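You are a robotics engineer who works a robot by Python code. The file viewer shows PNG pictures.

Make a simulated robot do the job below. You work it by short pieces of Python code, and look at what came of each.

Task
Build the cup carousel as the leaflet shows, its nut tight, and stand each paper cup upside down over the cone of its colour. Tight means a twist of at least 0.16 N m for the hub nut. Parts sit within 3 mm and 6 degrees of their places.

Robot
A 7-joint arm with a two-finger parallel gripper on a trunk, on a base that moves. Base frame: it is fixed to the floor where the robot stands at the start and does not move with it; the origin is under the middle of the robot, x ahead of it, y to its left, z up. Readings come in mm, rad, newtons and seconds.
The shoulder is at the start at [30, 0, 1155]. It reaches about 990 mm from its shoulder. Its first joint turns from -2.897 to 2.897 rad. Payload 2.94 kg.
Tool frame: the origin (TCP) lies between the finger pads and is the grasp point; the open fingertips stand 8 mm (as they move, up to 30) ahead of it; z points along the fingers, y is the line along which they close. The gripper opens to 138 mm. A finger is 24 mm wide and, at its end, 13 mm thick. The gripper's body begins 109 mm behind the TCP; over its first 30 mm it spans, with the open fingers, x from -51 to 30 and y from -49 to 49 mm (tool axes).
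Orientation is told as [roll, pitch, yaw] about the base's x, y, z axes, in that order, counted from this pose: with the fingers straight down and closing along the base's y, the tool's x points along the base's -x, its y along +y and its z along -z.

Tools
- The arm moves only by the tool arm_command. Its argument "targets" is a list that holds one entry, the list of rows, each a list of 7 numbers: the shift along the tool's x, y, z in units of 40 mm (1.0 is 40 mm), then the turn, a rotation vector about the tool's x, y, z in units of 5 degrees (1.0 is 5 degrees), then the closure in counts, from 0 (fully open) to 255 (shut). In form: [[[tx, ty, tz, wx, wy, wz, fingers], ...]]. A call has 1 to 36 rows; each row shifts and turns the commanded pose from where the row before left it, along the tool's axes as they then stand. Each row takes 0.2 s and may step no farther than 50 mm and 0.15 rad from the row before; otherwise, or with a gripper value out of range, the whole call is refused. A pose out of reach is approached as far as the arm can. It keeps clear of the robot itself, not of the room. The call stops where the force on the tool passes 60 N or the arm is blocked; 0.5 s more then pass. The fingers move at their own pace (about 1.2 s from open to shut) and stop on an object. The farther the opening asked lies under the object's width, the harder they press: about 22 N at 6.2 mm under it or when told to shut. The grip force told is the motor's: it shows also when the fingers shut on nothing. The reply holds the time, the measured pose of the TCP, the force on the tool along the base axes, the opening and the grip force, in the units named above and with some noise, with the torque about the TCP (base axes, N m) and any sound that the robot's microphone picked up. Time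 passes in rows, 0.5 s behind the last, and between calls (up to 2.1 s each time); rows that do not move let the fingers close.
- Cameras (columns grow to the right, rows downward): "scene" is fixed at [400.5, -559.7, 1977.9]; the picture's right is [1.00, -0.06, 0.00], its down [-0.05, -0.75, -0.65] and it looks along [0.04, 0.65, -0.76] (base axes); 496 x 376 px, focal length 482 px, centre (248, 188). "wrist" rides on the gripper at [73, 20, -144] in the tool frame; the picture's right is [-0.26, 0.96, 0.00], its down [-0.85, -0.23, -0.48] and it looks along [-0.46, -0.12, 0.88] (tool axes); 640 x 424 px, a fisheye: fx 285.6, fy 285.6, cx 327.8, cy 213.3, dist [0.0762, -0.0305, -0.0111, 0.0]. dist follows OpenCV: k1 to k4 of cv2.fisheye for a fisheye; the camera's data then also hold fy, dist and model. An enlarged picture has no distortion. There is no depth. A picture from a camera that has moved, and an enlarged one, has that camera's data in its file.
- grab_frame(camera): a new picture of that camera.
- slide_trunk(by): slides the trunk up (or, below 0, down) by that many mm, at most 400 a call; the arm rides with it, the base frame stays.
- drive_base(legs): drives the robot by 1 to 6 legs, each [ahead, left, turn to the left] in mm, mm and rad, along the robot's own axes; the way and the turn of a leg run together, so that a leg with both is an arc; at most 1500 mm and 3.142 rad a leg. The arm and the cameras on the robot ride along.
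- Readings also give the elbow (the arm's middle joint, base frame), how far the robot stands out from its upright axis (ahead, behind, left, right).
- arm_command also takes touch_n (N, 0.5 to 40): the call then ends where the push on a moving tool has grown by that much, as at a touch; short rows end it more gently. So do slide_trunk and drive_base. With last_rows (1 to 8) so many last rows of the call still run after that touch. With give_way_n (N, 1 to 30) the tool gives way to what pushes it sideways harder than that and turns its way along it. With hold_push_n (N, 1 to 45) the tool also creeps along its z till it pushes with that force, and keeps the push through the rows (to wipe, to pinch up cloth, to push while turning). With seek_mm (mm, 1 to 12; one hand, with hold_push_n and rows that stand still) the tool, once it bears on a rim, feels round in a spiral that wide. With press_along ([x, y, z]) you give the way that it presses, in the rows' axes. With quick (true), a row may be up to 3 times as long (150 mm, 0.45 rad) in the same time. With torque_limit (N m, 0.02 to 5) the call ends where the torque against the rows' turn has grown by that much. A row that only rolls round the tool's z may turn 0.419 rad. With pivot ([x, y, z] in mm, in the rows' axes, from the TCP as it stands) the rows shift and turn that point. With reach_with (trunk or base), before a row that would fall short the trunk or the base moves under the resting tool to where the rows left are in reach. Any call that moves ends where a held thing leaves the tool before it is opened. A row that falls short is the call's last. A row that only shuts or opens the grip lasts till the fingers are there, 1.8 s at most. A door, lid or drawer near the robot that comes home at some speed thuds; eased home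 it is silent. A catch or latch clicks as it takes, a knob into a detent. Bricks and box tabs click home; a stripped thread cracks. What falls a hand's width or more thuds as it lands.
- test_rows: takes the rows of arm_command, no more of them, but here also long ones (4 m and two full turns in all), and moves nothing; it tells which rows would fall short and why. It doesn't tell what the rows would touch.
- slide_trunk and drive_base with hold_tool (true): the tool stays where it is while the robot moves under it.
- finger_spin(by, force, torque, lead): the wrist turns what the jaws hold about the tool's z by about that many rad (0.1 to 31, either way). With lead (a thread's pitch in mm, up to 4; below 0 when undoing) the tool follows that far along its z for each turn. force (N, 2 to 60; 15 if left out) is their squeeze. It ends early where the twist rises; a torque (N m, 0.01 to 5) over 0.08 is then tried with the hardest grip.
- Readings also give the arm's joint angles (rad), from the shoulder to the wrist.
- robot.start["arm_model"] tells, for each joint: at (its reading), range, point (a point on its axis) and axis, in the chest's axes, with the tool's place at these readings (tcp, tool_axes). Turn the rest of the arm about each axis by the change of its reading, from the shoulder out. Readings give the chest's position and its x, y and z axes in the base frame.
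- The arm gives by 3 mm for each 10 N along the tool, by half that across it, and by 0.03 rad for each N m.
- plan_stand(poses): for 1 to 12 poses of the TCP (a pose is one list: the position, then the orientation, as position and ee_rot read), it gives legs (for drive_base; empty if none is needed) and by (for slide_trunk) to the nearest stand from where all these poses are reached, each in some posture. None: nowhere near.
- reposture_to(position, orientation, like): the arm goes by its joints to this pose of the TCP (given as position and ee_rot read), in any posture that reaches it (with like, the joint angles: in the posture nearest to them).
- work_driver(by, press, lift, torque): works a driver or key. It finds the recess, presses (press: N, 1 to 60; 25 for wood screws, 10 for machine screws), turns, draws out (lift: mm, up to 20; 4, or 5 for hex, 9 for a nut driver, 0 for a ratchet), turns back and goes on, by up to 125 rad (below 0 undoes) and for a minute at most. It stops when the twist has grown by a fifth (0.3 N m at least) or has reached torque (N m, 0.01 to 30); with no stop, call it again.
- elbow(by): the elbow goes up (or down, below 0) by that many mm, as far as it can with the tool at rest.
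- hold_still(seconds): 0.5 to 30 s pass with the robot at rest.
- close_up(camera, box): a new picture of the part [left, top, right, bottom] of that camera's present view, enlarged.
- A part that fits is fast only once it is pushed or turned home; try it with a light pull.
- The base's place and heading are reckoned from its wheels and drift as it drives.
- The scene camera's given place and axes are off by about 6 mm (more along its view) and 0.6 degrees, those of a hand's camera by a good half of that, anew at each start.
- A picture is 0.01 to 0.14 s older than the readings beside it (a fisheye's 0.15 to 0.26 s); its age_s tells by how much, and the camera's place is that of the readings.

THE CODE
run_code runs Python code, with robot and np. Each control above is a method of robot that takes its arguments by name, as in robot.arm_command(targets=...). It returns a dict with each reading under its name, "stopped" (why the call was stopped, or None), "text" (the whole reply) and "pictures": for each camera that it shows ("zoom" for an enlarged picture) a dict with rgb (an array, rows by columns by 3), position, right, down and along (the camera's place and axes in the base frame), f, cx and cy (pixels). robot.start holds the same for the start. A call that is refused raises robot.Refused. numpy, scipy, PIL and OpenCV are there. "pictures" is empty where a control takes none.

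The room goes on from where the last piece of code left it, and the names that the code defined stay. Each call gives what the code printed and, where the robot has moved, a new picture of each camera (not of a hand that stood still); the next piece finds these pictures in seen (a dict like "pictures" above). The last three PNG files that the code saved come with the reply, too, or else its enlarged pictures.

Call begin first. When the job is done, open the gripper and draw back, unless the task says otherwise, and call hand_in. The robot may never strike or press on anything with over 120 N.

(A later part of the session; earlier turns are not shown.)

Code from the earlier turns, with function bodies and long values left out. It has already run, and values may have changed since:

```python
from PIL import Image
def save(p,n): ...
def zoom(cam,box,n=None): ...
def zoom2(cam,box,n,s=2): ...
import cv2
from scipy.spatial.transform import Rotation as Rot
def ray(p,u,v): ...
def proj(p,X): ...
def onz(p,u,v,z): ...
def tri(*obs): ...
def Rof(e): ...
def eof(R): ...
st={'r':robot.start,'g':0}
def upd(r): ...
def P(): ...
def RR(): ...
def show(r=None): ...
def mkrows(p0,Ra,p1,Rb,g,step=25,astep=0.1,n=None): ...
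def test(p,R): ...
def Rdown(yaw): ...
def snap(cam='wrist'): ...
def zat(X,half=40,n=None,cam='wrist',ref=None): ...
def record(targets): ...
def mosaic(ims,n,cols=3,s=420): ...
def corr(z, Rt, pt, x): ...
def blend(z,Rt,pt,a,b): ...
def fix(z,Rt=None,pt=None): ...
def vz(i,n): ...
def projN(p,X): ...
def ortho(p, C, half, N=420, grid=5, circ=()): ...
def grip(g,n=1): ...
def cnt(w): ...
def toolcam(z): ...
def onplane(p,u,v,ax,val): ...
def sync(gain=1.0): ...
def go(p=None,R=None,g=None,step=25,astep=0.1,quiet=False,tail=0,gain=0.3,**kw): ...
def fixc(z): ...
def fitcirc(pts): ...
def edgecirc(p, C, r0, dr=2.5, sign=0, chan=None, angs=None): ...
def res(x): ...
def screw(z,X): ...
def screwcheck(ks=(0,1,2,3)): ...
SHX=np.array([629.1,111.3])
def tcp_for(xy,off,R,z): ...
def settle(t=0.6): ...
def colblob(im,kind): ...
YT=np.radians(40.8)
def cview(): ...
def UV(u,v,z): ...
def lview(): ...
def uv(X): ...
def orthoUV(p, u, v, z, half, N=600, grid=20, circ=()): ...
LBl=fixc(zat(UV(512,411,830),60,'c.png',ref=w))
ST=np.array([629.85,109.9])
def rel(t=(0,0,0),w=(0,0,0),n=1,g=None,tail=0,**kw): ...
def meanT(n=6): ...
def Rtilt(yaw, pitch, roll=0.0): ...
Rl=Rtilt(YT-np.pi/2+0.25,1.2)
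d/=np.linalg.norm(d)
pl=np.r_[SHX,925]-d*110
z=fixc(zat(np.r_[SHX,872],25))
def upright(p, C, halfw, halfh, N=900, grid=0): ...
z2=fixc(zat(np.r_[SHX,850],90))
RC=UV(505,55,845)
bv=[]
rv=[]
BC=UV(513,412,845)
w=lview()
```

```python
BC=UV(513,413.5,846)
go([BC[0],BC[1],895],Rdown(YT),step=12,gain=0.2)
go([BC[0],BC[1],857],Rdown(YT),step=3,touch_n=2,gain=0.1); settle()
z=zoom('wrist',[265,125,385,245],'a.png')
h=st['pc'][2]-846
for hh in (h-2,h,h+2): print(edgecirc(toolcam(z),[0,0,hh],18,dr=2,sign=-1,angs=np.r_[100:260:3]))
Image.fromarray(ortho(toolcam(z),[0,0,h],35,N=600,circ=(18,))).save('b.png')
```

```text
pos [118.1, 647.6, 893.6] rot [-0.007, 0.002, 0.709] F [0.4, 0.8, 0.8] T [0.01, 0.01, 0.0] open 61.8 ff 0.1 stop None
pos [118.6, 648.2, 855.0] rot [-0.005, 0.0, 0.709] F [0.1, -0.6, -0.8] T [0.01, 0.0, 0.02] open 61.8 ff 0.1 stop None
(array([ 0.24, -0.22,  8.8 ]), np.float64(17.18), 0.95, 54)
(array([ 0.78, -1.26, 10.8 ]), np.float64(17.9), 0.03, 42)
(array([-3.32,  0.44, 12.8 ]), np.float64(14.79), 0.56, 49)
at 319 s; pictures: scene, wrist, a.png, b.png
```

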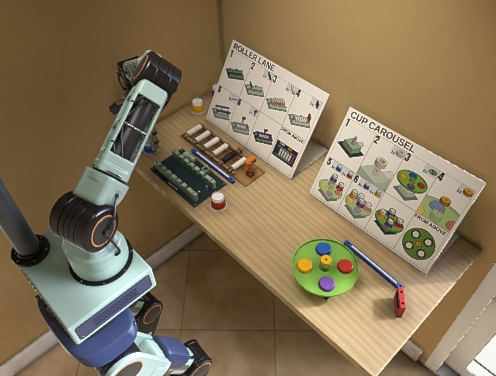

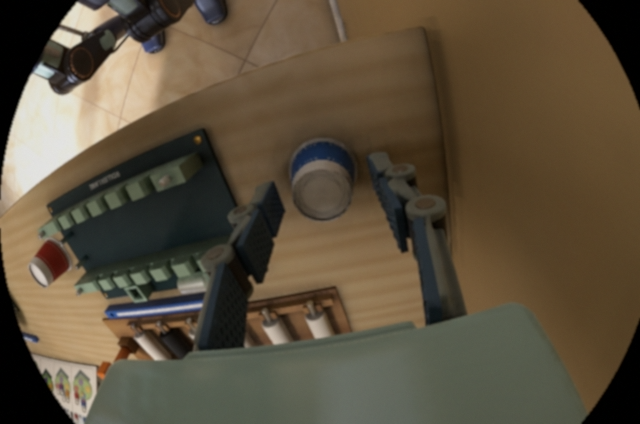

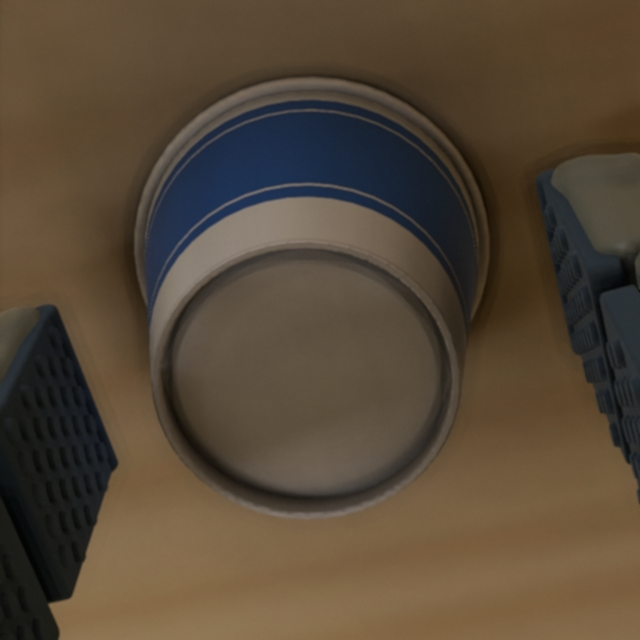

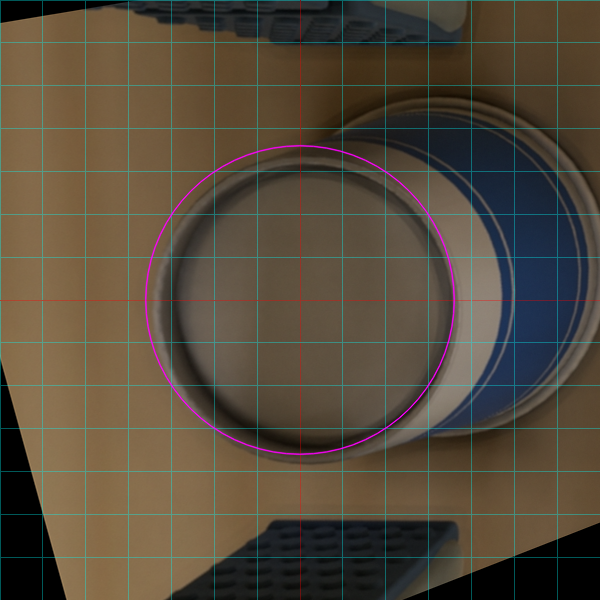

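```python
rel((0.6,-1.3,0))
grip(cnt(46)); 
r=grip(cnt(39.5),3); show()
z=zoom('wrist',[265,125,385,245],'a.png')
```

```text
pos [118.1, 645.6, 855.8] rot [0.004, 0.006, 0.711] F [0.0, 0.5, -0.3] T [0.02, 0.01, -0.02] open 40.3 ff 2.0 stop None
at 321 s; pictures: scene, wrist, a.png
```

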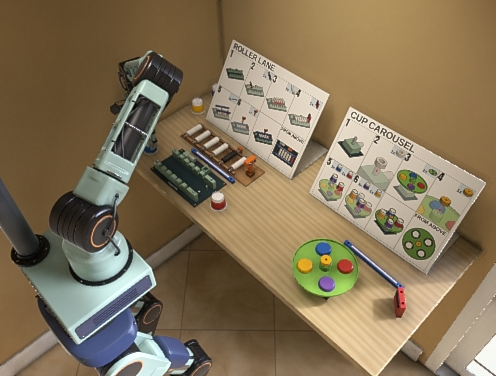

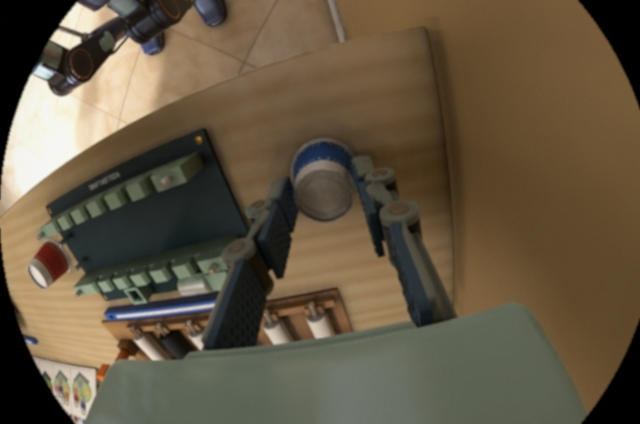

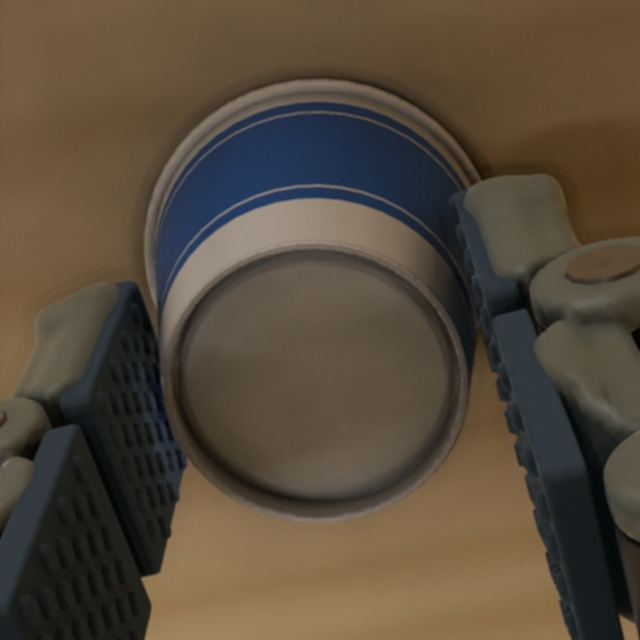

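```python
go(st['pc']+[0,0,15],step=4,gain=0.1); settle(); show()
z=zoom('wrist',[265,125,385,245],'a.png')
def cupinhand(z,h):
    t=toolcam(z)
    return edgecirc(t,[0,0,h],17.9,dr=1.5,sign=-1,angs=np.r_[125:235:3]), edgecirc(t,[0,0,h+44.5],25.6,dr=2,sign=0,angs=np.r_[-60:60:3])
print(cupinhand(z,10.8))
Image.fromarray(np.hstack([ortho(toolcam(z),[0,0,10.8],35,N=600,circ=(17.9,)),ortho(toolcam(z),[0,0,55.3],35,N=600,circ=(25.6,))])).save('b.png')
```

```text
pos [119.5, 647.5, 871.7] rot [0.004, 0.006, 0.711] F [0.2, 0.7, 0.1] T [-0.01, -0.01, 0.04] open 40.3 ff 1.3 stop None
pos [119.4, 647.5, 871.8] rot [0.004, 0.006, 0.711] F [0.3, -0.4, -0.4] T [0.01, -0.02, 0.01] open 40.3 ff 1.9 stop None
((array([-0.19, -0.78, 10.8 ]), np.float64(18.16), 0.53, 37), (array([ 0.48,  0.17, 55.3 ]), np.float64(24.97), 0.02, 34))
at 323 s; pictures: scene, wrist, a.png, b.png
```

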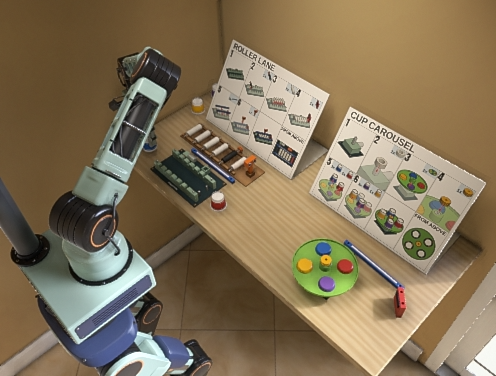

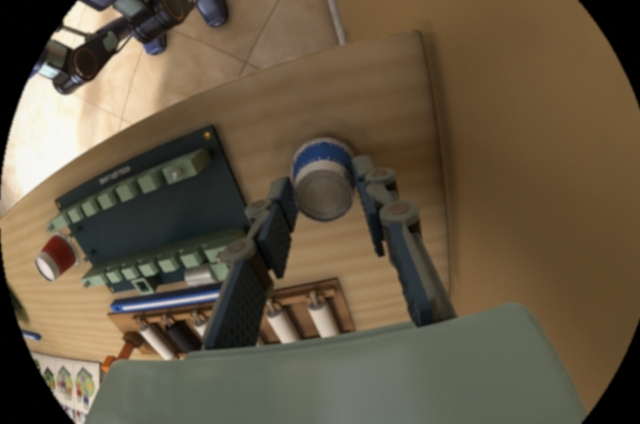

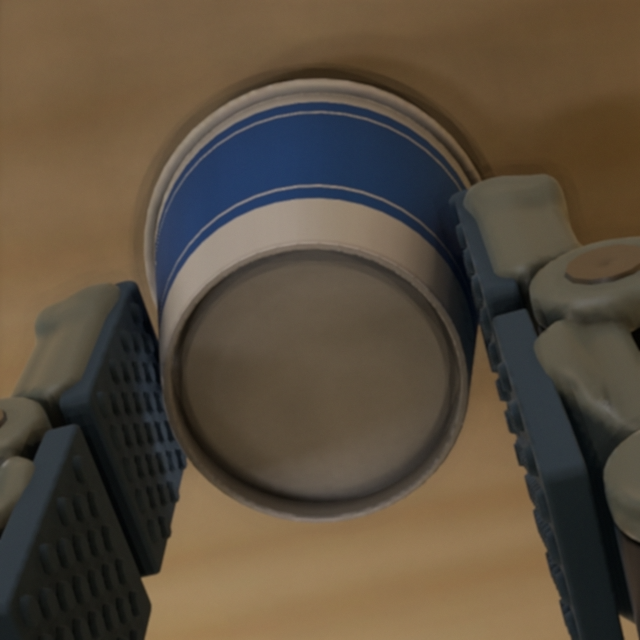

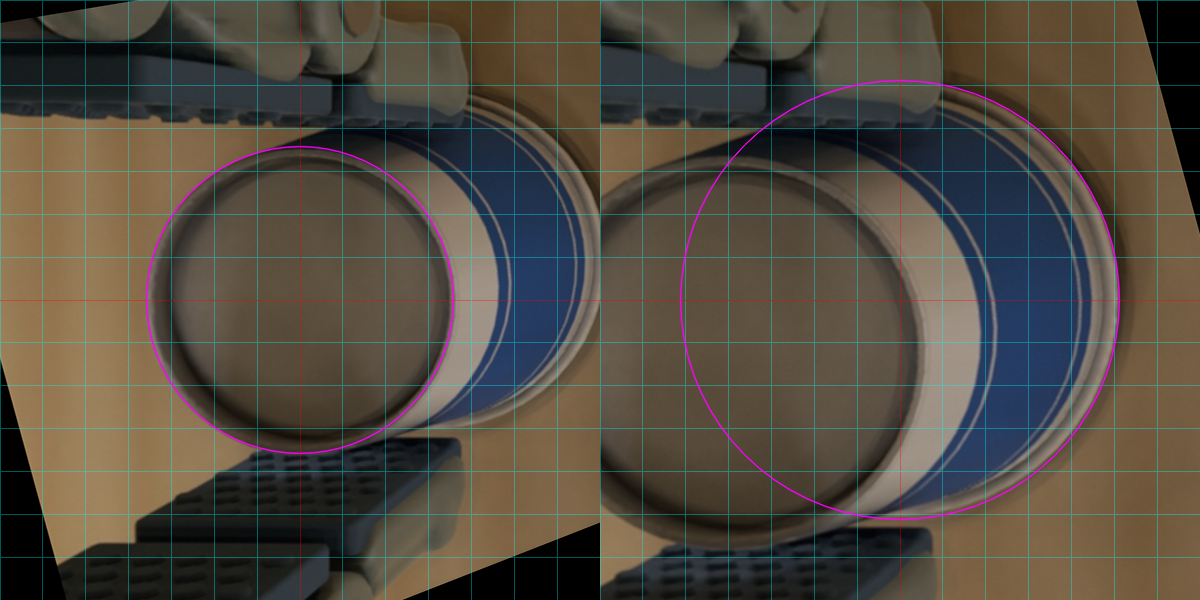

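```python
go(UV(513,380,960),Rdown(YT),step=12,gain=0.2)
go(UV(540,0,990),Rdown(YT),step=20)
CA={'blue':85.3,'yel':175.3,'pur':265.3,'red':-4.7}
CH={'blue':(0,-1,1),'yel':(1,-1,0),'pur':(.5,-1,.5),'red':(1,-1,0)}
def cone0(n): a=np.radians(CA[n]); return np.r_[ST+52.5*np.array([np.cos(a),np.sin(a)]),854.]
def cone(n,w=None):
    z=fixc(zat(cone0(n),42,ref=w)); return edgecirc(z,cone0(n),21.5,dr=3,sign=-1,chan=CH[n]),z
YB=np.radians(75); Rb=Rdown(YB)
d=np.array([np.cos(YB),np.sin(YB),0])
go(cone0('blue')+d*65+[0,0,106],Rb,step=15); settle(); show()
for n in CA: 
    c,z=cone(n); print(n,cone0(n).round(1),c)
    if n=='blue': cb=c[0]; Image.fromarray(ortho(z,cb,30,N=600,circ=(c[1],))).save('a.png')
z=zoom('wrist',[265,125,385,245],'b.png'); print(cupinhand(z,10.8))
```

```text
pos [140.8, 623.3, 961.2] rot [0.005, 0.006, 0.711] F [0.6, 0.5, 0.2] T [0.02, 0.03, 0.0] open 40.3 ff 1.8 stop None
pos [410.0, 352.2, 989.0] rot [0.004, 0.0, 0.712] F [-0.2, -0.1, 0.2] T [0.01, 0.02, 0.0] open 40.3 ff 1.0 stop None
pos [564.8, 271.0, 969.7] rot [0.0, -0.007, 1.091] F [0.4, 0.1, 0.6] T [-0.03, 0.0, 0.02] open 40.3 ff 1.8 stop None
FAR from aim [-86.2  46.    9.7]
pos [564.6, 271.5, 969.2] rot [-0.001, -0.007, 1.091] F [0.1, -0.8, -0.3] T [0.0, 0.01, 0.0] open 40.3 ff 1.7 stop None
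blue [634.2 162.2 854. ] (array([634.34, 165.15, 854.  ]), np.float64(22.86), 0.45, 90)
yel [577.5 114.2 854. ] (array([576.11, 115.85, 854.  ]), np.float64(22.78), 0.38, 90)
pur [625.5  57.6 854. ] (array([625.29,  57.84, 854.  ]), np.float64(23.18), 0.68, 90)
red [682.2 105.6 854. ] (array([683.65, 107.09, 854.  ]), np.float64(23.16), 0.71, 90)
((array([-1.92,  0.03, 10.8 ]), np.float64(17.67), 0.64, 37), (array([ 0.38,  0.07, 55.3 ]), np.float64(25.05), 0.03, 36))
at 333 s; pictures: scene, wrist, a.png, b.png
```

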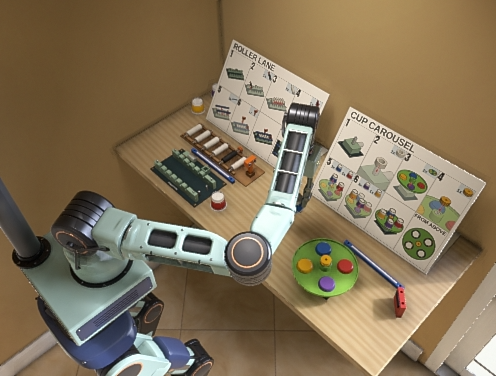

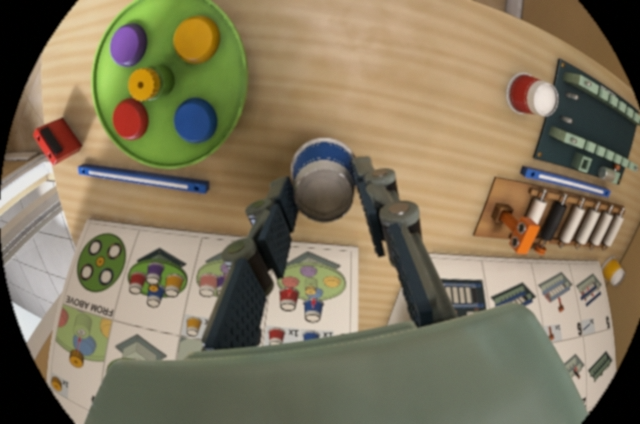

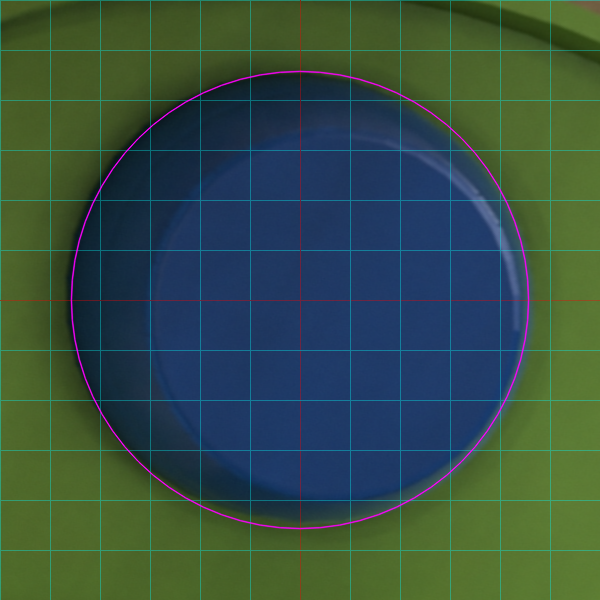

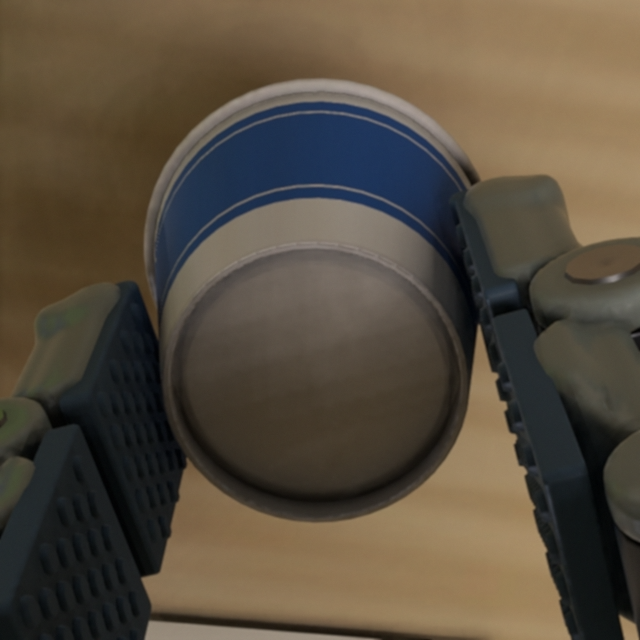

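```python
print(st['r']['text'])
pb=cone0('blue')+d*65+[0,0,106]
print(test(pb,Rb))
```

```text
t: 332.8
position: [564.6, 271.5, 969.2]
ee_rot: [-0.001, -0.007, 1.091]
wrist_force: [0.1, -0.8, -0.3]
mean force: [0.42, 0.11, 0.18]
ft_torque: [0.0, 0.01, 0.0]
opening: 40.3
finger_force: 1.7
joint angles: [1.11, 1.597, 1.841, 1.648, 1.564, -1.838, -3.004]
elbow: [418.8, -33.0, 1144.3]
trunk travel left (down, up): [-362.0, 92.0]
robot x, y, heading: [51.9, 57.9, 0.701]
stands out: [582.0, 283.0, 301.0, 375.0]
chest position: [53.2, 58.0, 1146.9]
chest axes: [[0.766, 0.6429, 0.0], [-0.6429, 0.766, 0.0], [0.0, 0.0, 1.0]]
would fall short: row 1, 2 (row 1: joint 7 at its end (1 is at the shoulder); short by 49.0 mm and 0.105 rad; another posture of the arm reaches the last pose; with reach_with the robot looks for a place from which the rows are in reach)
at 333 s; pictures: scene, wrist
```

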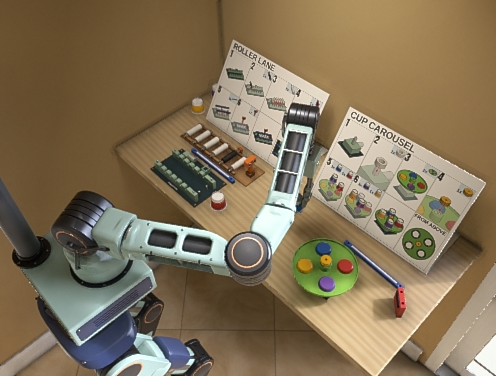

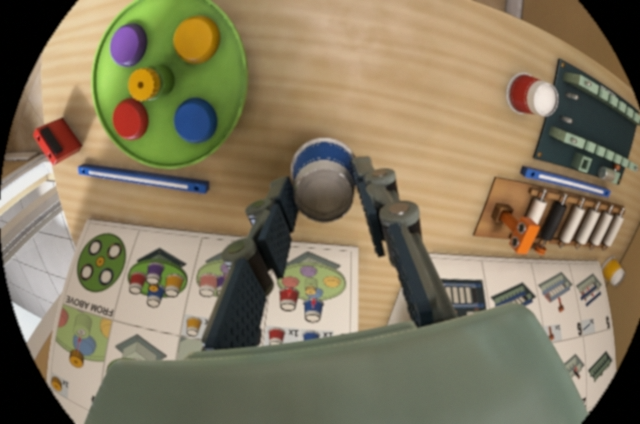

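```python
def test(p,R):
    r=robot.test_rows(targets=[mkrows(st['pc'],st['Rc'],p,R,st['g'],50,0.15)[:36]]); return r['text']
_go=go
def go(p=None,R=None,**kw):
    if p is not None and (np.linalg.norm(np.array(p)-st['pc'])>15 or (R is not None and Rot.from_matrix(st['Rc'].T@R).magnitude()>0.1)):
        t=test(np.array(p,float),st['Rc'] if R is None else R)
        if not t.startswith('every row'): raise RuntimeError(t)
    return _go(p,R,**kw)
YB=np.radians(-80); Rb=Rdown(YB); d=np.array([np.cos(YB),np.sin(YB),0])
go(st['pc']+[0,0,10],Rdown(-0.2)); print(st['r']['joint angles'],st['r']['elbow'])
go(cone0('blue')+d*65+[0,0,116],Rb,step=15); settle(); print(st['r']['joint angles'],st['r']['elbow'])
for n in CA: 
    c,z=cone(n); print(n,cone0(n).round(1),c)
    if n=='blue': cb=c[0]; Image.fromarray(ortho(z,cb,30,N=600,circ=(c[1],))).save('a.png')
z=zoom('wrist',[265,125,385,245],'b.png'); print(cupinhand(z,10.8))
```

```text
pos [564.2, 269.8, 980.0] rot [-0.004, 0.001, -0.196] F [-0.9, -0.1, 0.8] T [0.0, 0.0, 0.0] open 40.3 ff 1.8 stop None
[1.14, 1.398, 1.656, 1.637, 1.751, -1.648, -1.735] [409.7, -42.9, 1219.6]
pos [645.4, 97.9, 969.9] rot [-0.006, 0.002, -1.394] F [0.3, -1.0, 0.0] T [0.01, -0.01, -0.03] open 40.3 ff 1.7 stop None
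[1.384, 1.377, 1.578, 1.449, 1.765, -1.606, -0.983] [370.2, -119.3, 1224.3]
blue [634.2 162.2 854. ] (array([634.34, 164.93, 854.  ]), np.float64(22.28), 0.05, 90)
yel [577.5 114.2 854. ] (array([575.91, 115.59, 854.  ]), np.float64(22.64), 0.29, 90)
pur [625.5  57.6 854. ] (array([625.73,  57.93, 854.  ]), np.float64(21.32), 0.86, 90)
red [682.2 105.6 854. ] (array([683.43, 106.67, 854.  ]), np.float64(22.52), 0.12, 57)
((array([-5.05, -0.16, 10.8 ]), np.float64(14.88), 0.65, 37), (array([ 0.24,  0.25, 55.3 ]), np.float64(25.12), 0.04, 35))
at 339 s; pictures: scene, wrist, a.png, b.png
```

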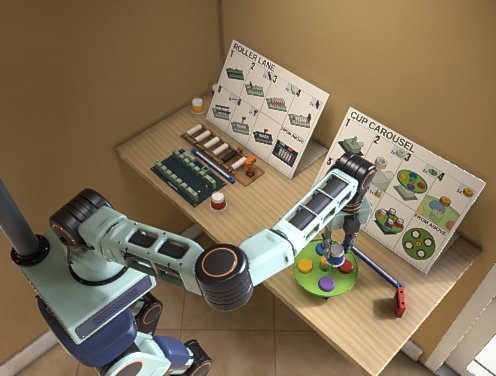

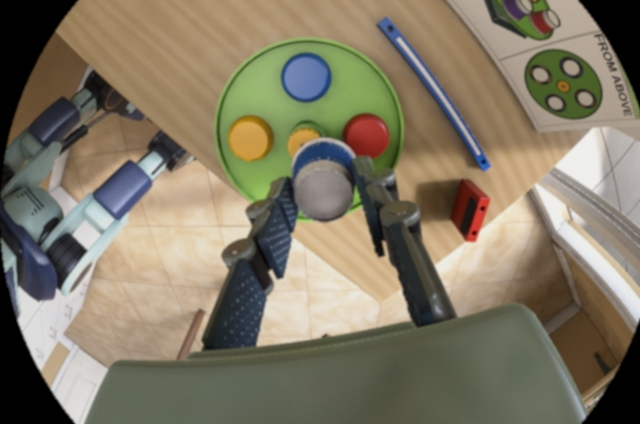

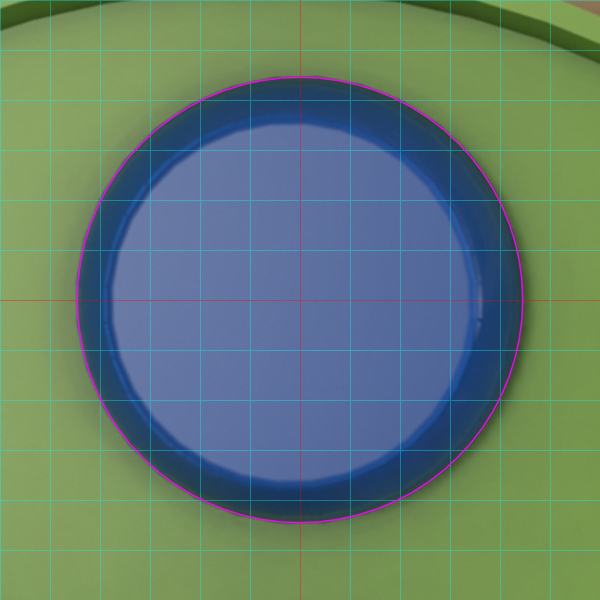

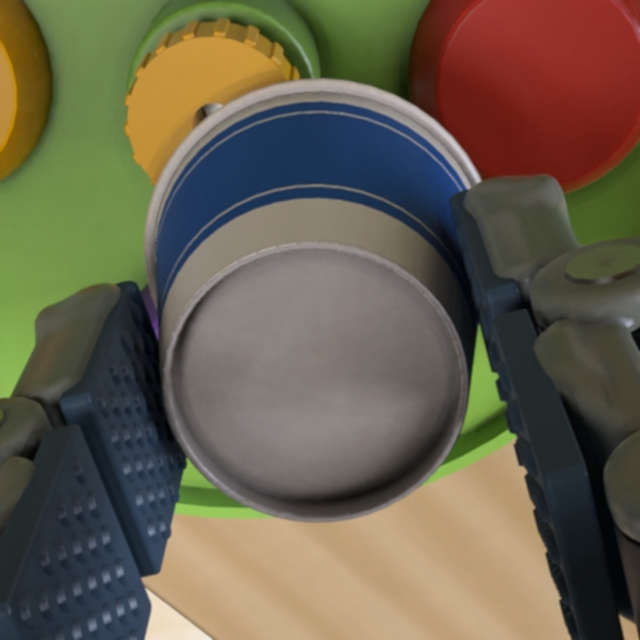

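```python
pt=tcp_for(cb[:2]+[0.2,0],(0.2,0.1),Rb,965); go(pt,Rb,step=12,gain=0)
pt[2]=925; go(pt,Rb,step=8,gain=0); settle()
z=fixc(zoom('wrist',[265,105,385,225],'a.png'))
print(edgecirc(z,np.r_[cb[:2],851],22.3,dr=2,sign=-1,chan=CH['blue'],angs=np.degrees(YB)+180+np.r_[-50:50:3]))
zoom2('scene',[295,215,365,285],'c.png',1)
```

```text
pos [634.0, 165.2, 964.1] rot [-0.006, 0.001, -1.394] F [0.1, -0.8, 0.4] T [0.01, 0.01, -0.02] open 40.3 ff 1.8 stop None
pos [634.1, 165.5, 924.3] rot [-0.006, 0.001, -1.394] F [0.3, 0.3, 0.0] T [-0.02, 0.02, -0.01] open 40.3 ff 2.0 stop None
(array([633.97, 161.6 , 851.  ]), np.float64(25.1), 0.06, 25)
at 343 s; pictures: scene, wrist, a.png, c.png
```

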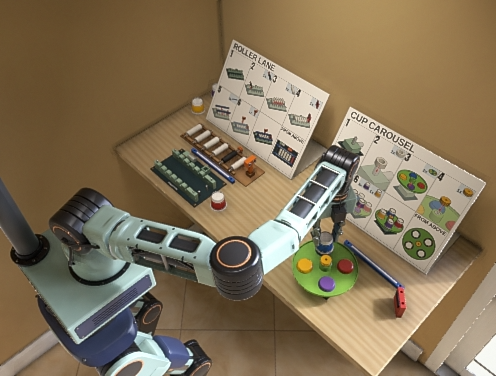

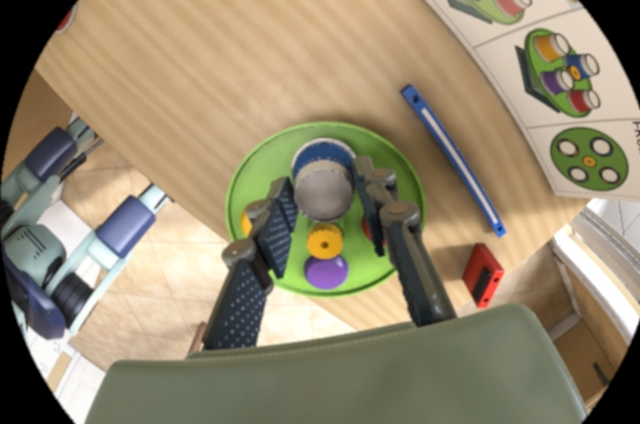

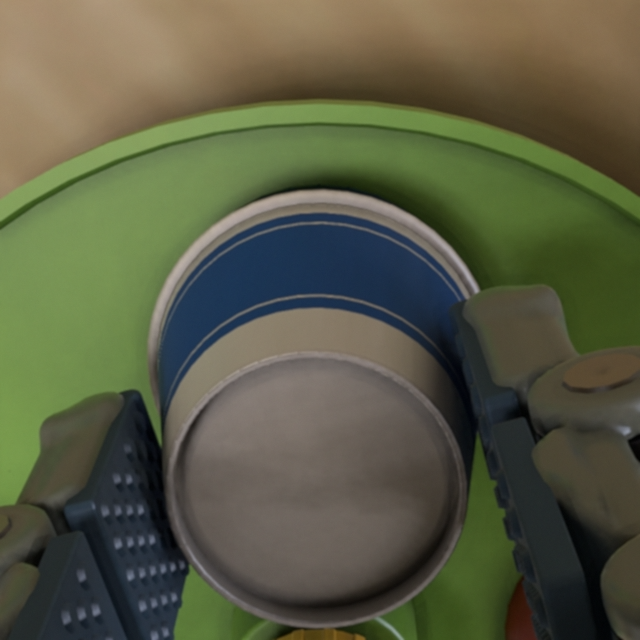

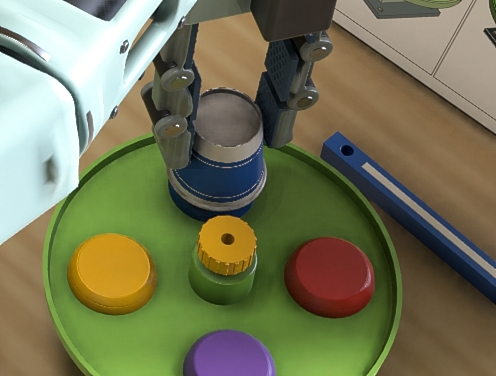

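```python
pt[2]=902
r=go(pt,Rb,step=0.7,touch_n=1.5,gain=0); settle(); show()
z=zoom('wrist',[265,125,385,245],'a.png'); print(cupinhand(z,10.8))
zoom2('scene',[295,215,365,285],'c.png',1)
```

```text
pos [635.0, 164.8, 906.2] rot [-0.006, 0.001, -1.394] F [0.2, -1.2, 0.6] T [0.0, 0.03, 0.03] open 40.3 ff 1.5 stop stopped in row 26: the force on the tool changed by as much as was asked; the commanded pose now lies on the row's line, as far along as the tool got
pos [635.1, 164.8, 906.4] rot [-0.006, 0.001, -1.394] F [-0.4, 0.6, 0.0] T [-0.03, -0.02, 0.02] open 40.3 ff 1.7 stop None
((array([-0.77, -0.14, 10.8 ]), np.float64(17.31), 0.04, 37), (array([-1.89,  0.75, 55.3 ]), np.float64(25.55), 0.13, 30))
at 349 s; pictures: scene, wrist, a.png, c.png
```

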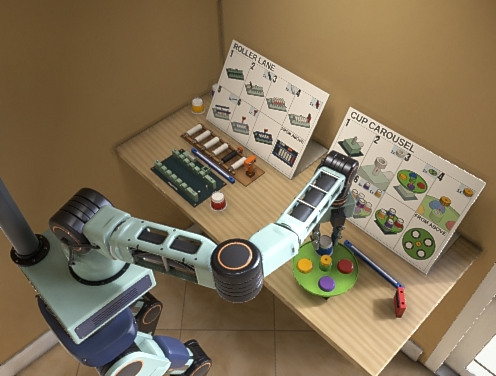

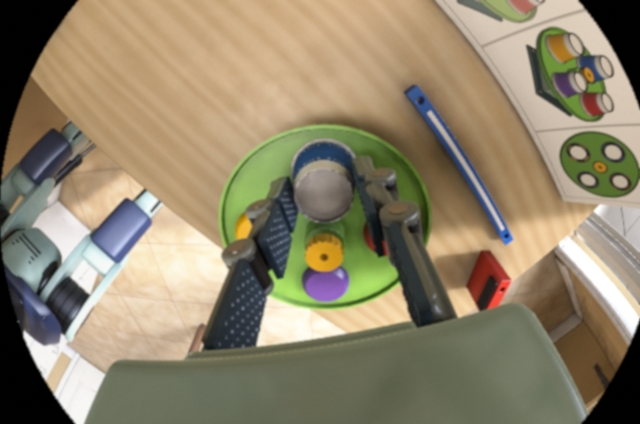

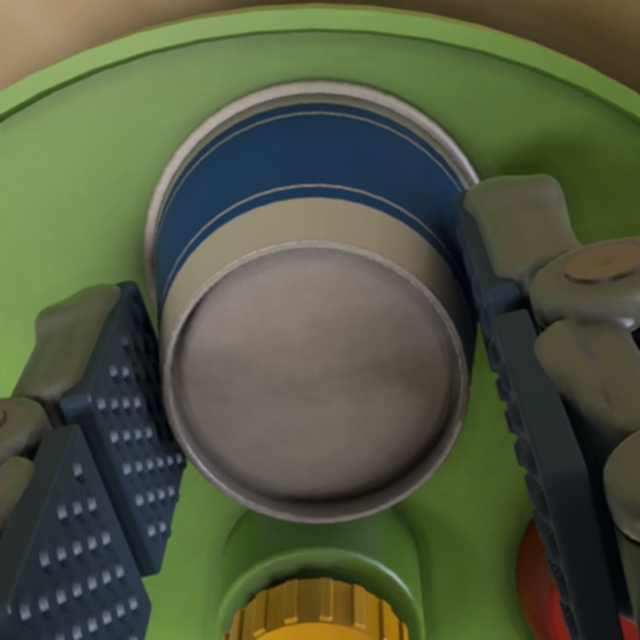

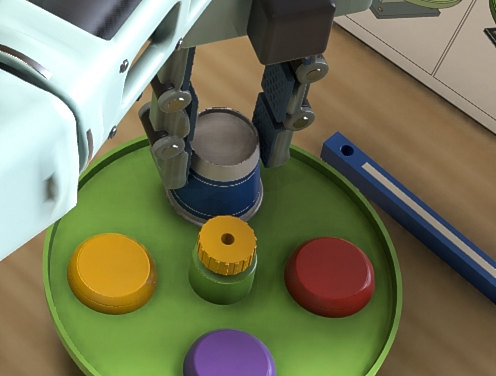

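```python
grip(cnt(54))
go(st['pc']+[0,0,65],step=8,gain=0.4); settle()
zoom('wrist',[255,80,395,220],'a.png')
go(UV(520,-250,1080),Rdown(-0.5))
go(UV(440,-150,1150),Rdown(0.0)); print(st['r']['joint angles'],st['r']['elbow'])
```

```text
pos [635.6, 165.2, 972.5] rot [-0.006, 0.001, -1.394] F [-0.3, -0.5, -0.1] T [0.04, -0.01, 0.01] open 54.1 ff 0.1 stop None
pos [556.9, 150.5, 1080.7] rot [-0.001, -0.004, -0.497] F [1.4, 0.0, 0.5] T [0.01, 0.03, -0.02] open 54.4 ff 0.1 stop None
pos [431.5, 174.6, 1150.3] rot [-0.001, -0.007, 0.0] F [0.3, -0.4, 0.6] T [-0.03, 0.01, -0.03] open 54.0 ff 0.0 stop None
[1.59, 1.049, 2.014, 1.96, 2.218, -1.726, -1.902] [292.7, -139.2, 1347.1]
at 357 s; pictures: scene, wrist, a.png
```

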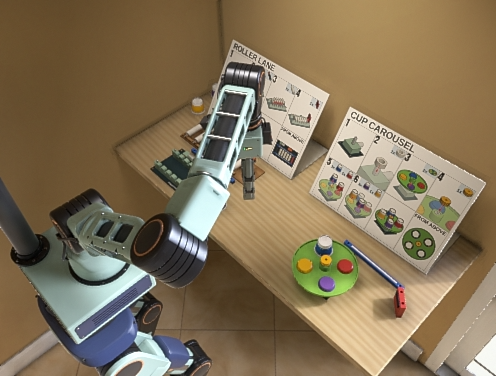

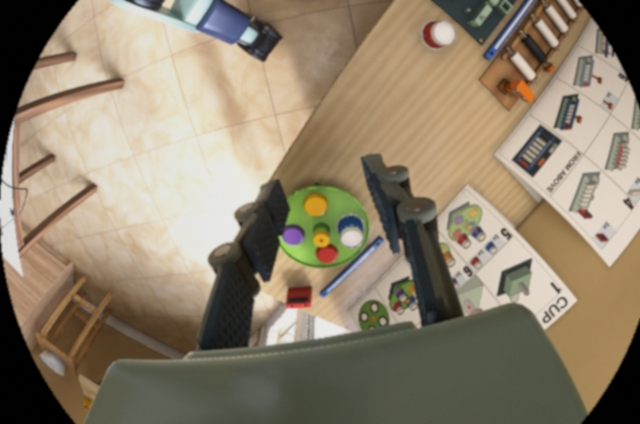

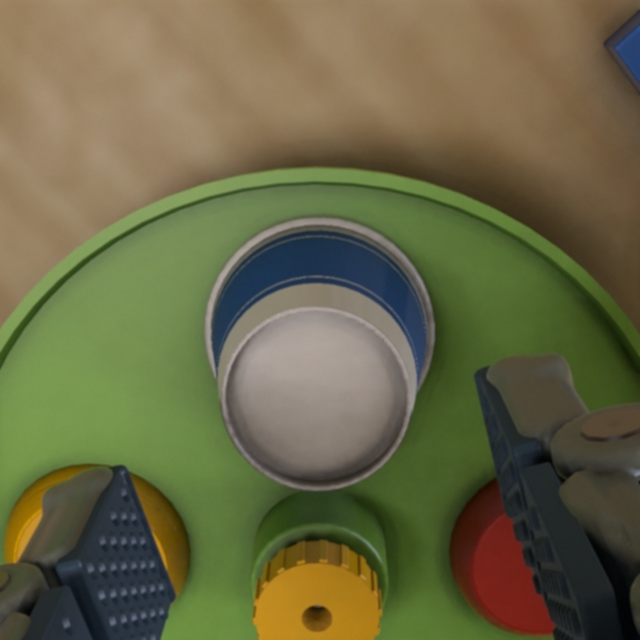

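```python
AM=robot.start['arm_model']
def fk(q,r=None,chest=None):
    r=r or st['r']
    if chest is None: C=np.array(r['chest position']); A=np.array(r['chest axes']).T
    else: C,A=chest
    R=np.eye(3);t=np.zeros(3);pts=[];axs=[]
    for i in range(7):
        p=np.array(AM['point'][i]);a=np.array(AM['axis'][i])
        pts.append(R@p+t);axs.append(R@a)
        Ri=Rot.from_rotvec(a/np.linalg.norm(a)*(q[i]-AM['at'][i])).as_matrix()
        t=R@(p-Ri@p)+t; R=R@Ri
    tcp=R@np.array(AM['tcp'])+t; Rt=R@np.array(AM['tool_axes']).T
    return A@tcp+C,A@Rt,[A@p+C for p in pts],[A@a for a in axs]
q=st['r']['joint angles']; f=fk(q); print(f[0].round(1),eof(f[1]).round(3),f[2][3].round(0))
try:
    r=upd(robot.reposture_to(position=[float(x) for x in UV(440,-150,1150)],orientation=[0,0,0.3],like=[0.35,0.1,0,1.9,0,1.1,0.1])); print(r['text']); sync()
except robot.Refused as e: print('refused',e)
```

```text
[ 429.8  173.1 1151.3] [-0.003 -0.008  0.   ] [ 291. -141. 1349.]
refused it found no way there; nothing moved
at 357 s; pictures: scene, wrist
```

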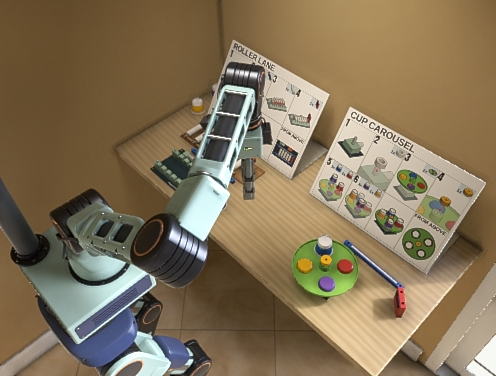

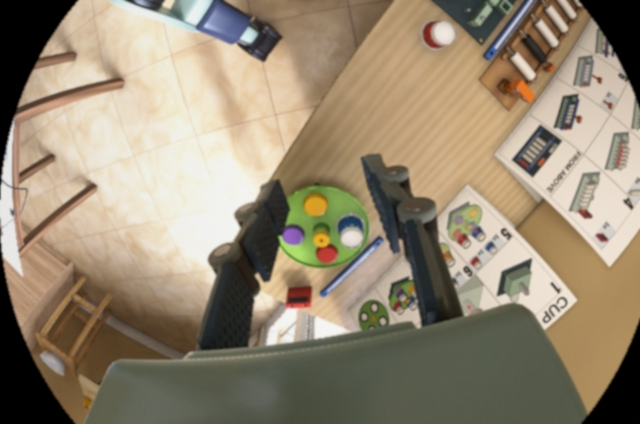

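```python
q0=np.array(st['r']['joint angles']); 
qs=[q0,np.array([1.3,0.7,1.4,2.2,2.0,-1.2,-1.5]),np.array([0.9,0.3,0.7,2.4,1.5,-0.6,-1.1]),np.array([0.6,0.1,0.2,2.4,0.8,0.1,-0.6]),np.array([0.4,0.1,0,2.1,0.2,0.7,-0.1]),np.array([0.35,0.15,0,1.9,0,1.1,0.1])]
for a,b in zip(qs[:-1],qs[1:]):
    for s in (0,.33,.66):
        f=fk(a+(b-a)*s); print(uv(f[0]),'z',f[1][:,2].round(2),'elbow',uv(f[2][3]),'wrist',uv(f[2][5]))
print(uv(fk(qs[-1])[0]))
```

```text
[ 438.5 -149.8 1151.3] z [ 0.01 -0.   -1.  ] elbow [ 128.1 -297.4 1348.6] wrist [ 437.5 -147.8 1423.3]
[ 462.3 -138.2 1094. ] z [ 0.07 -0.1  -0.99] elbow [ 158.3 -273.7 1377.1] wrist [ 466.6 -105.1 1364. ]
[ 471.5 -138.5 1042.7] z [ 0.14 -0.18 -0.97] elbow [ 182.4 -245.1 1403.4] wrist [ 475.9  -76.8 1307.5]
[ 469.6 -149.5 1000.6] z [ 0.21 -0.24 -0.95] elbow [ 200.  -211.8 1428.1] wrist [ 469.7  -62.9 1258.5]
[ 486.4 -177.   981.8] z [ 0.37 -0.26 -0.89] elbow [ 214.2 -169.4 1452.8] wrist [ 457.7  -58.2 1224.7]
[ 497.6 -200.1  980.8] z [ 0.49 -0.24 -0.84] elbow [ 216.1 -125.8 1474.3] wrist [ 438.1  -64.1 1208.7]
[ 501.5 -214.7  992.7] z [ 0.58 -0.17 -0.8 ] elbow [ 205.   -82.3 1492.7] wrist [ 412.8  -75.8 1209.1]
[ 535.5 -200.5 1006.8] z [ 0.62  0.   -0.78] elbow [ 197.   -61.3 1499.9] wrist [ 406.8  -89.5 1219.1]
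[ 546.3 -177.9 1018. ] z [ 0.59  0.15 -0.79] elbow [ 184.6  -42.5 1506.1] wrist [ 398.5 -103.2 1233.7]
[ 531.6 -154.6 1024.6] z [ 0.49  0.24 -0.84] elbow [ 167.9  -26.  1511.4] wrist [ 387.2 -117.  1252. ]
[ 545.7 -133.6 1040.8] z [ 0.39  0.31 -0.87] elbow [ 169.2  -24.  1511.4] wrist [ 409.9 -126.6 1276.4]
[ 541.8 -126.5 1055.2] z [ 0.29  0.29 -0.91] elbow [ 170.4  -22.  1511.3] wrist [ 430.4 -134.8 1303.1]
[ 524.4 -137.  1071.7] z [ 0.2   0.19 -0.96] elbow [ 171.4  -19.8 1511.3] wrist [ 448.9 -141.7 1333. ]
[ 515.6 -134.  1080. ] z [ 0.12  0.14 -0.98] elbow [ 177.3  -21.  1510.1] wrist [ 464.5 -141.6 1347. ]
[ 504.7 -134.6 1090.6] z [ 0.06  0.08 -1.  ] elbow [ 183.2  -22.  1508.8] wrist [ 479.5 -140.7 1361.3]
[ 492.1 -138.3 1104.4]
at 357 s; pictures: none, as the robot has not moved
```

```python
for q in qs[1:]:
    f=fk(q)
    try:
        r=upd(robot.reposture_to(position=[float(x) for x in f[0]],orientation=[float(x) for x in eof(f[1])],like=[float(x) for x in q])); sync()
        print(r['joint angles'],uv(P()),r['stopped'],r['wrist_force'])
        if r['stopped']: break
    except robot.Refused as e: print('refused',e); break
```

```text
[1.299, 0.684, 1.388, 2.201, 2.011, -1.183, -1.511] [ 471.1 -148.5  999.6] None [0.3, -0.8, 0.1]
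[0.855, 0.286, 0.649, 2.4, 1.511, -0.583, -1.105] [ 502.2 -214.7  993.2] None [-0.5, 0.3, -0.3]
[0.489, 0.098, 0.084, 2.402, 0.869, 0.108, -0.667] [ 530.8 -154.6 1024.1] None [0.2, -1.2, 0.0]
[0.339, 0.099, -0.066, 2.103, 0.211, 0.7, -0.113] [ 524.8 -137.6 1071.9] None [-0.5, -0.4, -0.6]
[0.283, 0.147, -0.075, 1.906, 0.012, 1.094, 0.089] [ 492.  -137.9 1103.8] None [0.2, 0.0, 0.0]
at 364 s; pictures: scene, wrist
```

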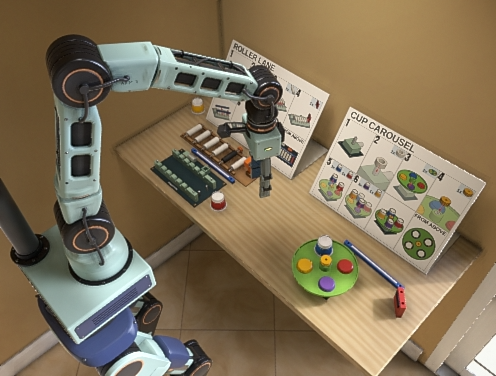

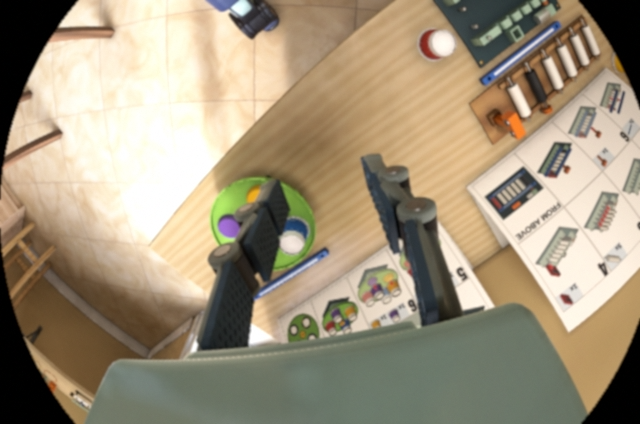

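```python
YR=YT-np.pi/2; Rr=Rdown(YR)
go(UV(500,10,960),Rr,g=cnt(62)); w=lview()
RC=UV(505,55,846)
z=fixc(zat(RC-[0,0,20],55,ref=w))
mosaic([orthoUV(z,505,55,zz,45,N=600,grid=5,circ=(17.9,25.6)) for zz in (846,801)],'a.png',2,600)
```

```text
pos [372.4, 334.4, 959.9] rot [-0.01, -0.002, -0.858] F [0.0, 0.6, -0.3] T [0.01, 0.0, 0.01] open 61.8 ff 0.1 stop None
at 368 s; pictures: scene, wrist, a.png
```

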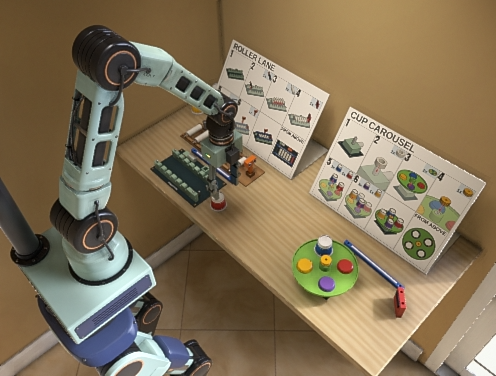

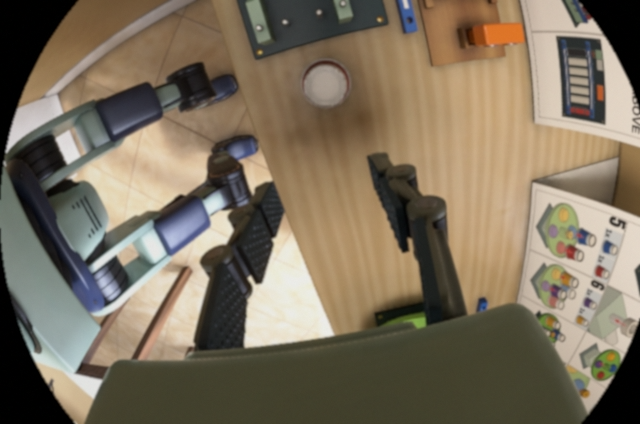

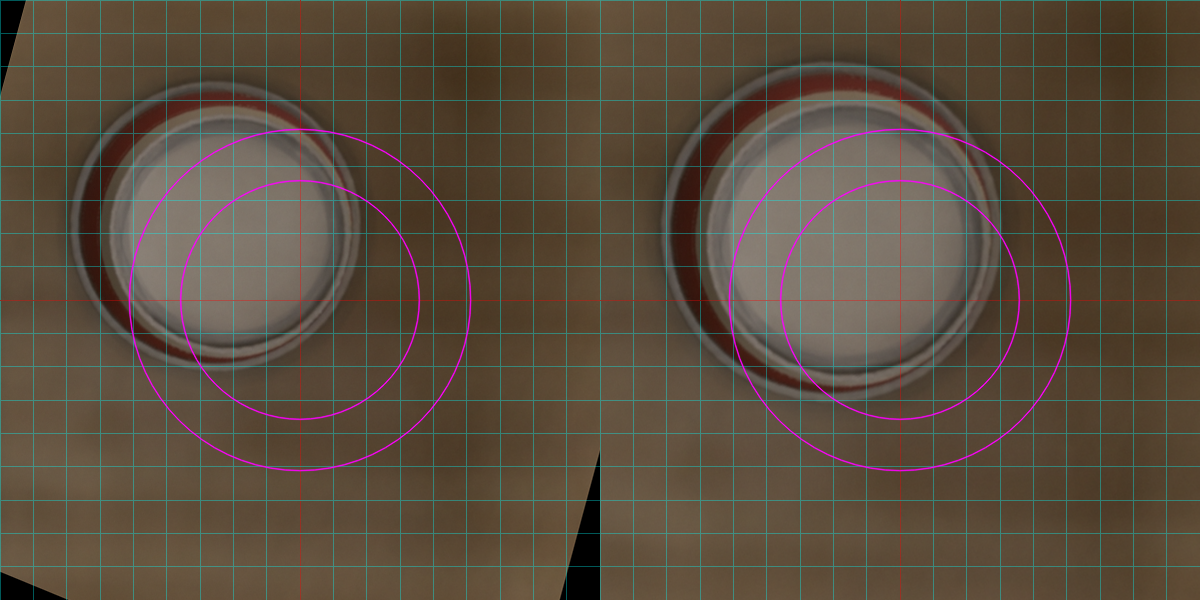

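```python
RC=UV(515.1,65.5,846)
go([RC[0],RC[1],900],Rr,step=12,gain=0.2)
go([RC[0],RC[1],857],Rr,step=3,touch_n=2,gain=0.1); settle()
z=zoom('wrist',[265,125,385,245],'a.png')
print(cupinhand(z,10.8))
def inhandpic(z,n='b.png'): Image.fromarray(np.hstack([ortho(toolcam(z),[0,0,10.8],35,N=600,circ=(17.9,)),ortho(toolcam(z),[0,0,55.3],35,N=600,circ=(25.6,))])).save(n)
inhandpic(z)
```

```text
pos [347.7, 384.7, 899.0] rot [0.002, -0.001, -0.856] F [0.6, 0.3, -1.1] T [-0.04, 0.01, 0.01] open 61.8 ff 0.0 stop None
pos [346.5, 384.8, 855.8] rot [0.002, -0.001, -0.856] F [0.2, 0.5, 0.0] T [0.03, 0.02, 0.01] open 61.8 ff 0.0 stop None
((array([-3.94, -0.75, 10.8 ]), np.float64(15.75), 0.72, 37), (array([3.00e-01, 3.00e-02, 5.53e+01]), np.float64(25.65), 0.03, 40))
at 374 s; pictures: scene, wrist, a.png, b.png
```

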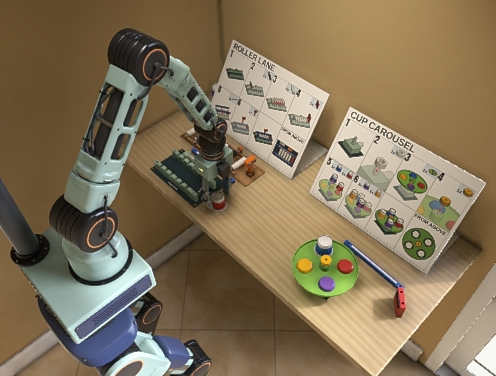

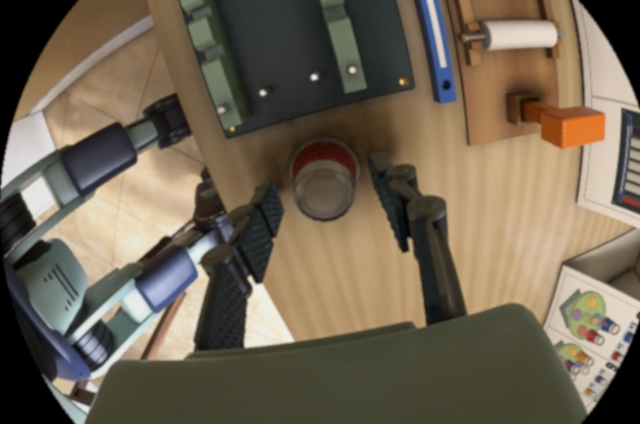

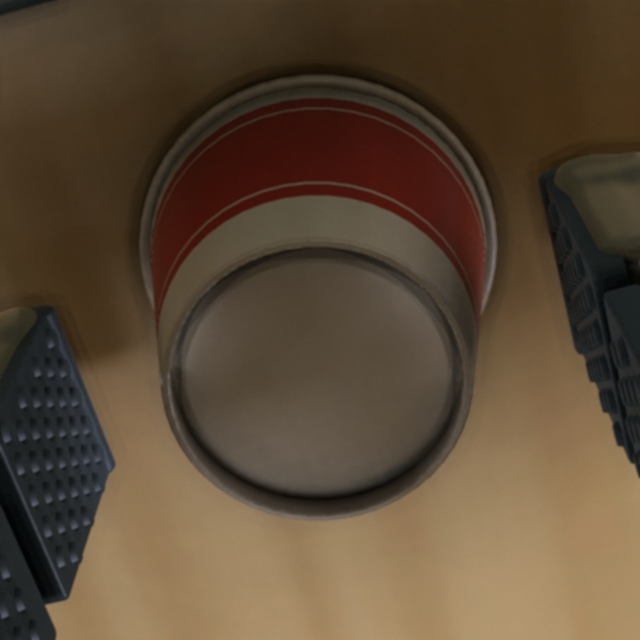

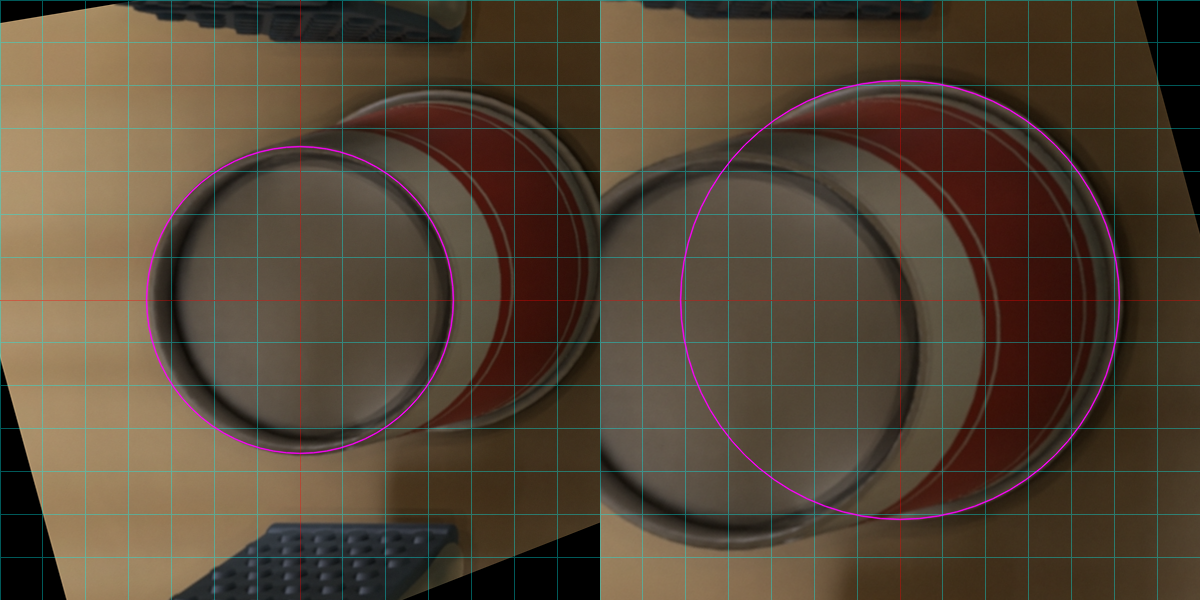

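```python
grip(cnt(46)); r=grip(cnt(39.3),3); show()
go(st['pc']+[0,0,15],step=4,gain=0.1); settle(); show()
z=zoom('wrist',[265,125,385,245],'a.png'); inhandpic(z)
```

```text
pos [346.4, 384.8, 856.1] rot [0.002, -0.001, -0.856] F [-0.8, 0.2, 0.8] T [0.0, 0.03, 0.02] open 39.8 ff 1.3 stop None
pos [346.0, 384.7, 871.3] rot [0.002, -0.001, -0.856] F [-0.2, -0.3, 0.5] T [0.01, -0.02, 0.02] open 39.8 ff 2.0 stop None
pos [346.1, 384.8, 871.2] rot [0.002, -0.001, -0.856] F [0.2, -0.1, -0.3] T [0.0, 0.03, 0.01] open 39.8 ff 1.6 stop None
at 377 s; pictures: scene, wrist, a.png, b.png
```

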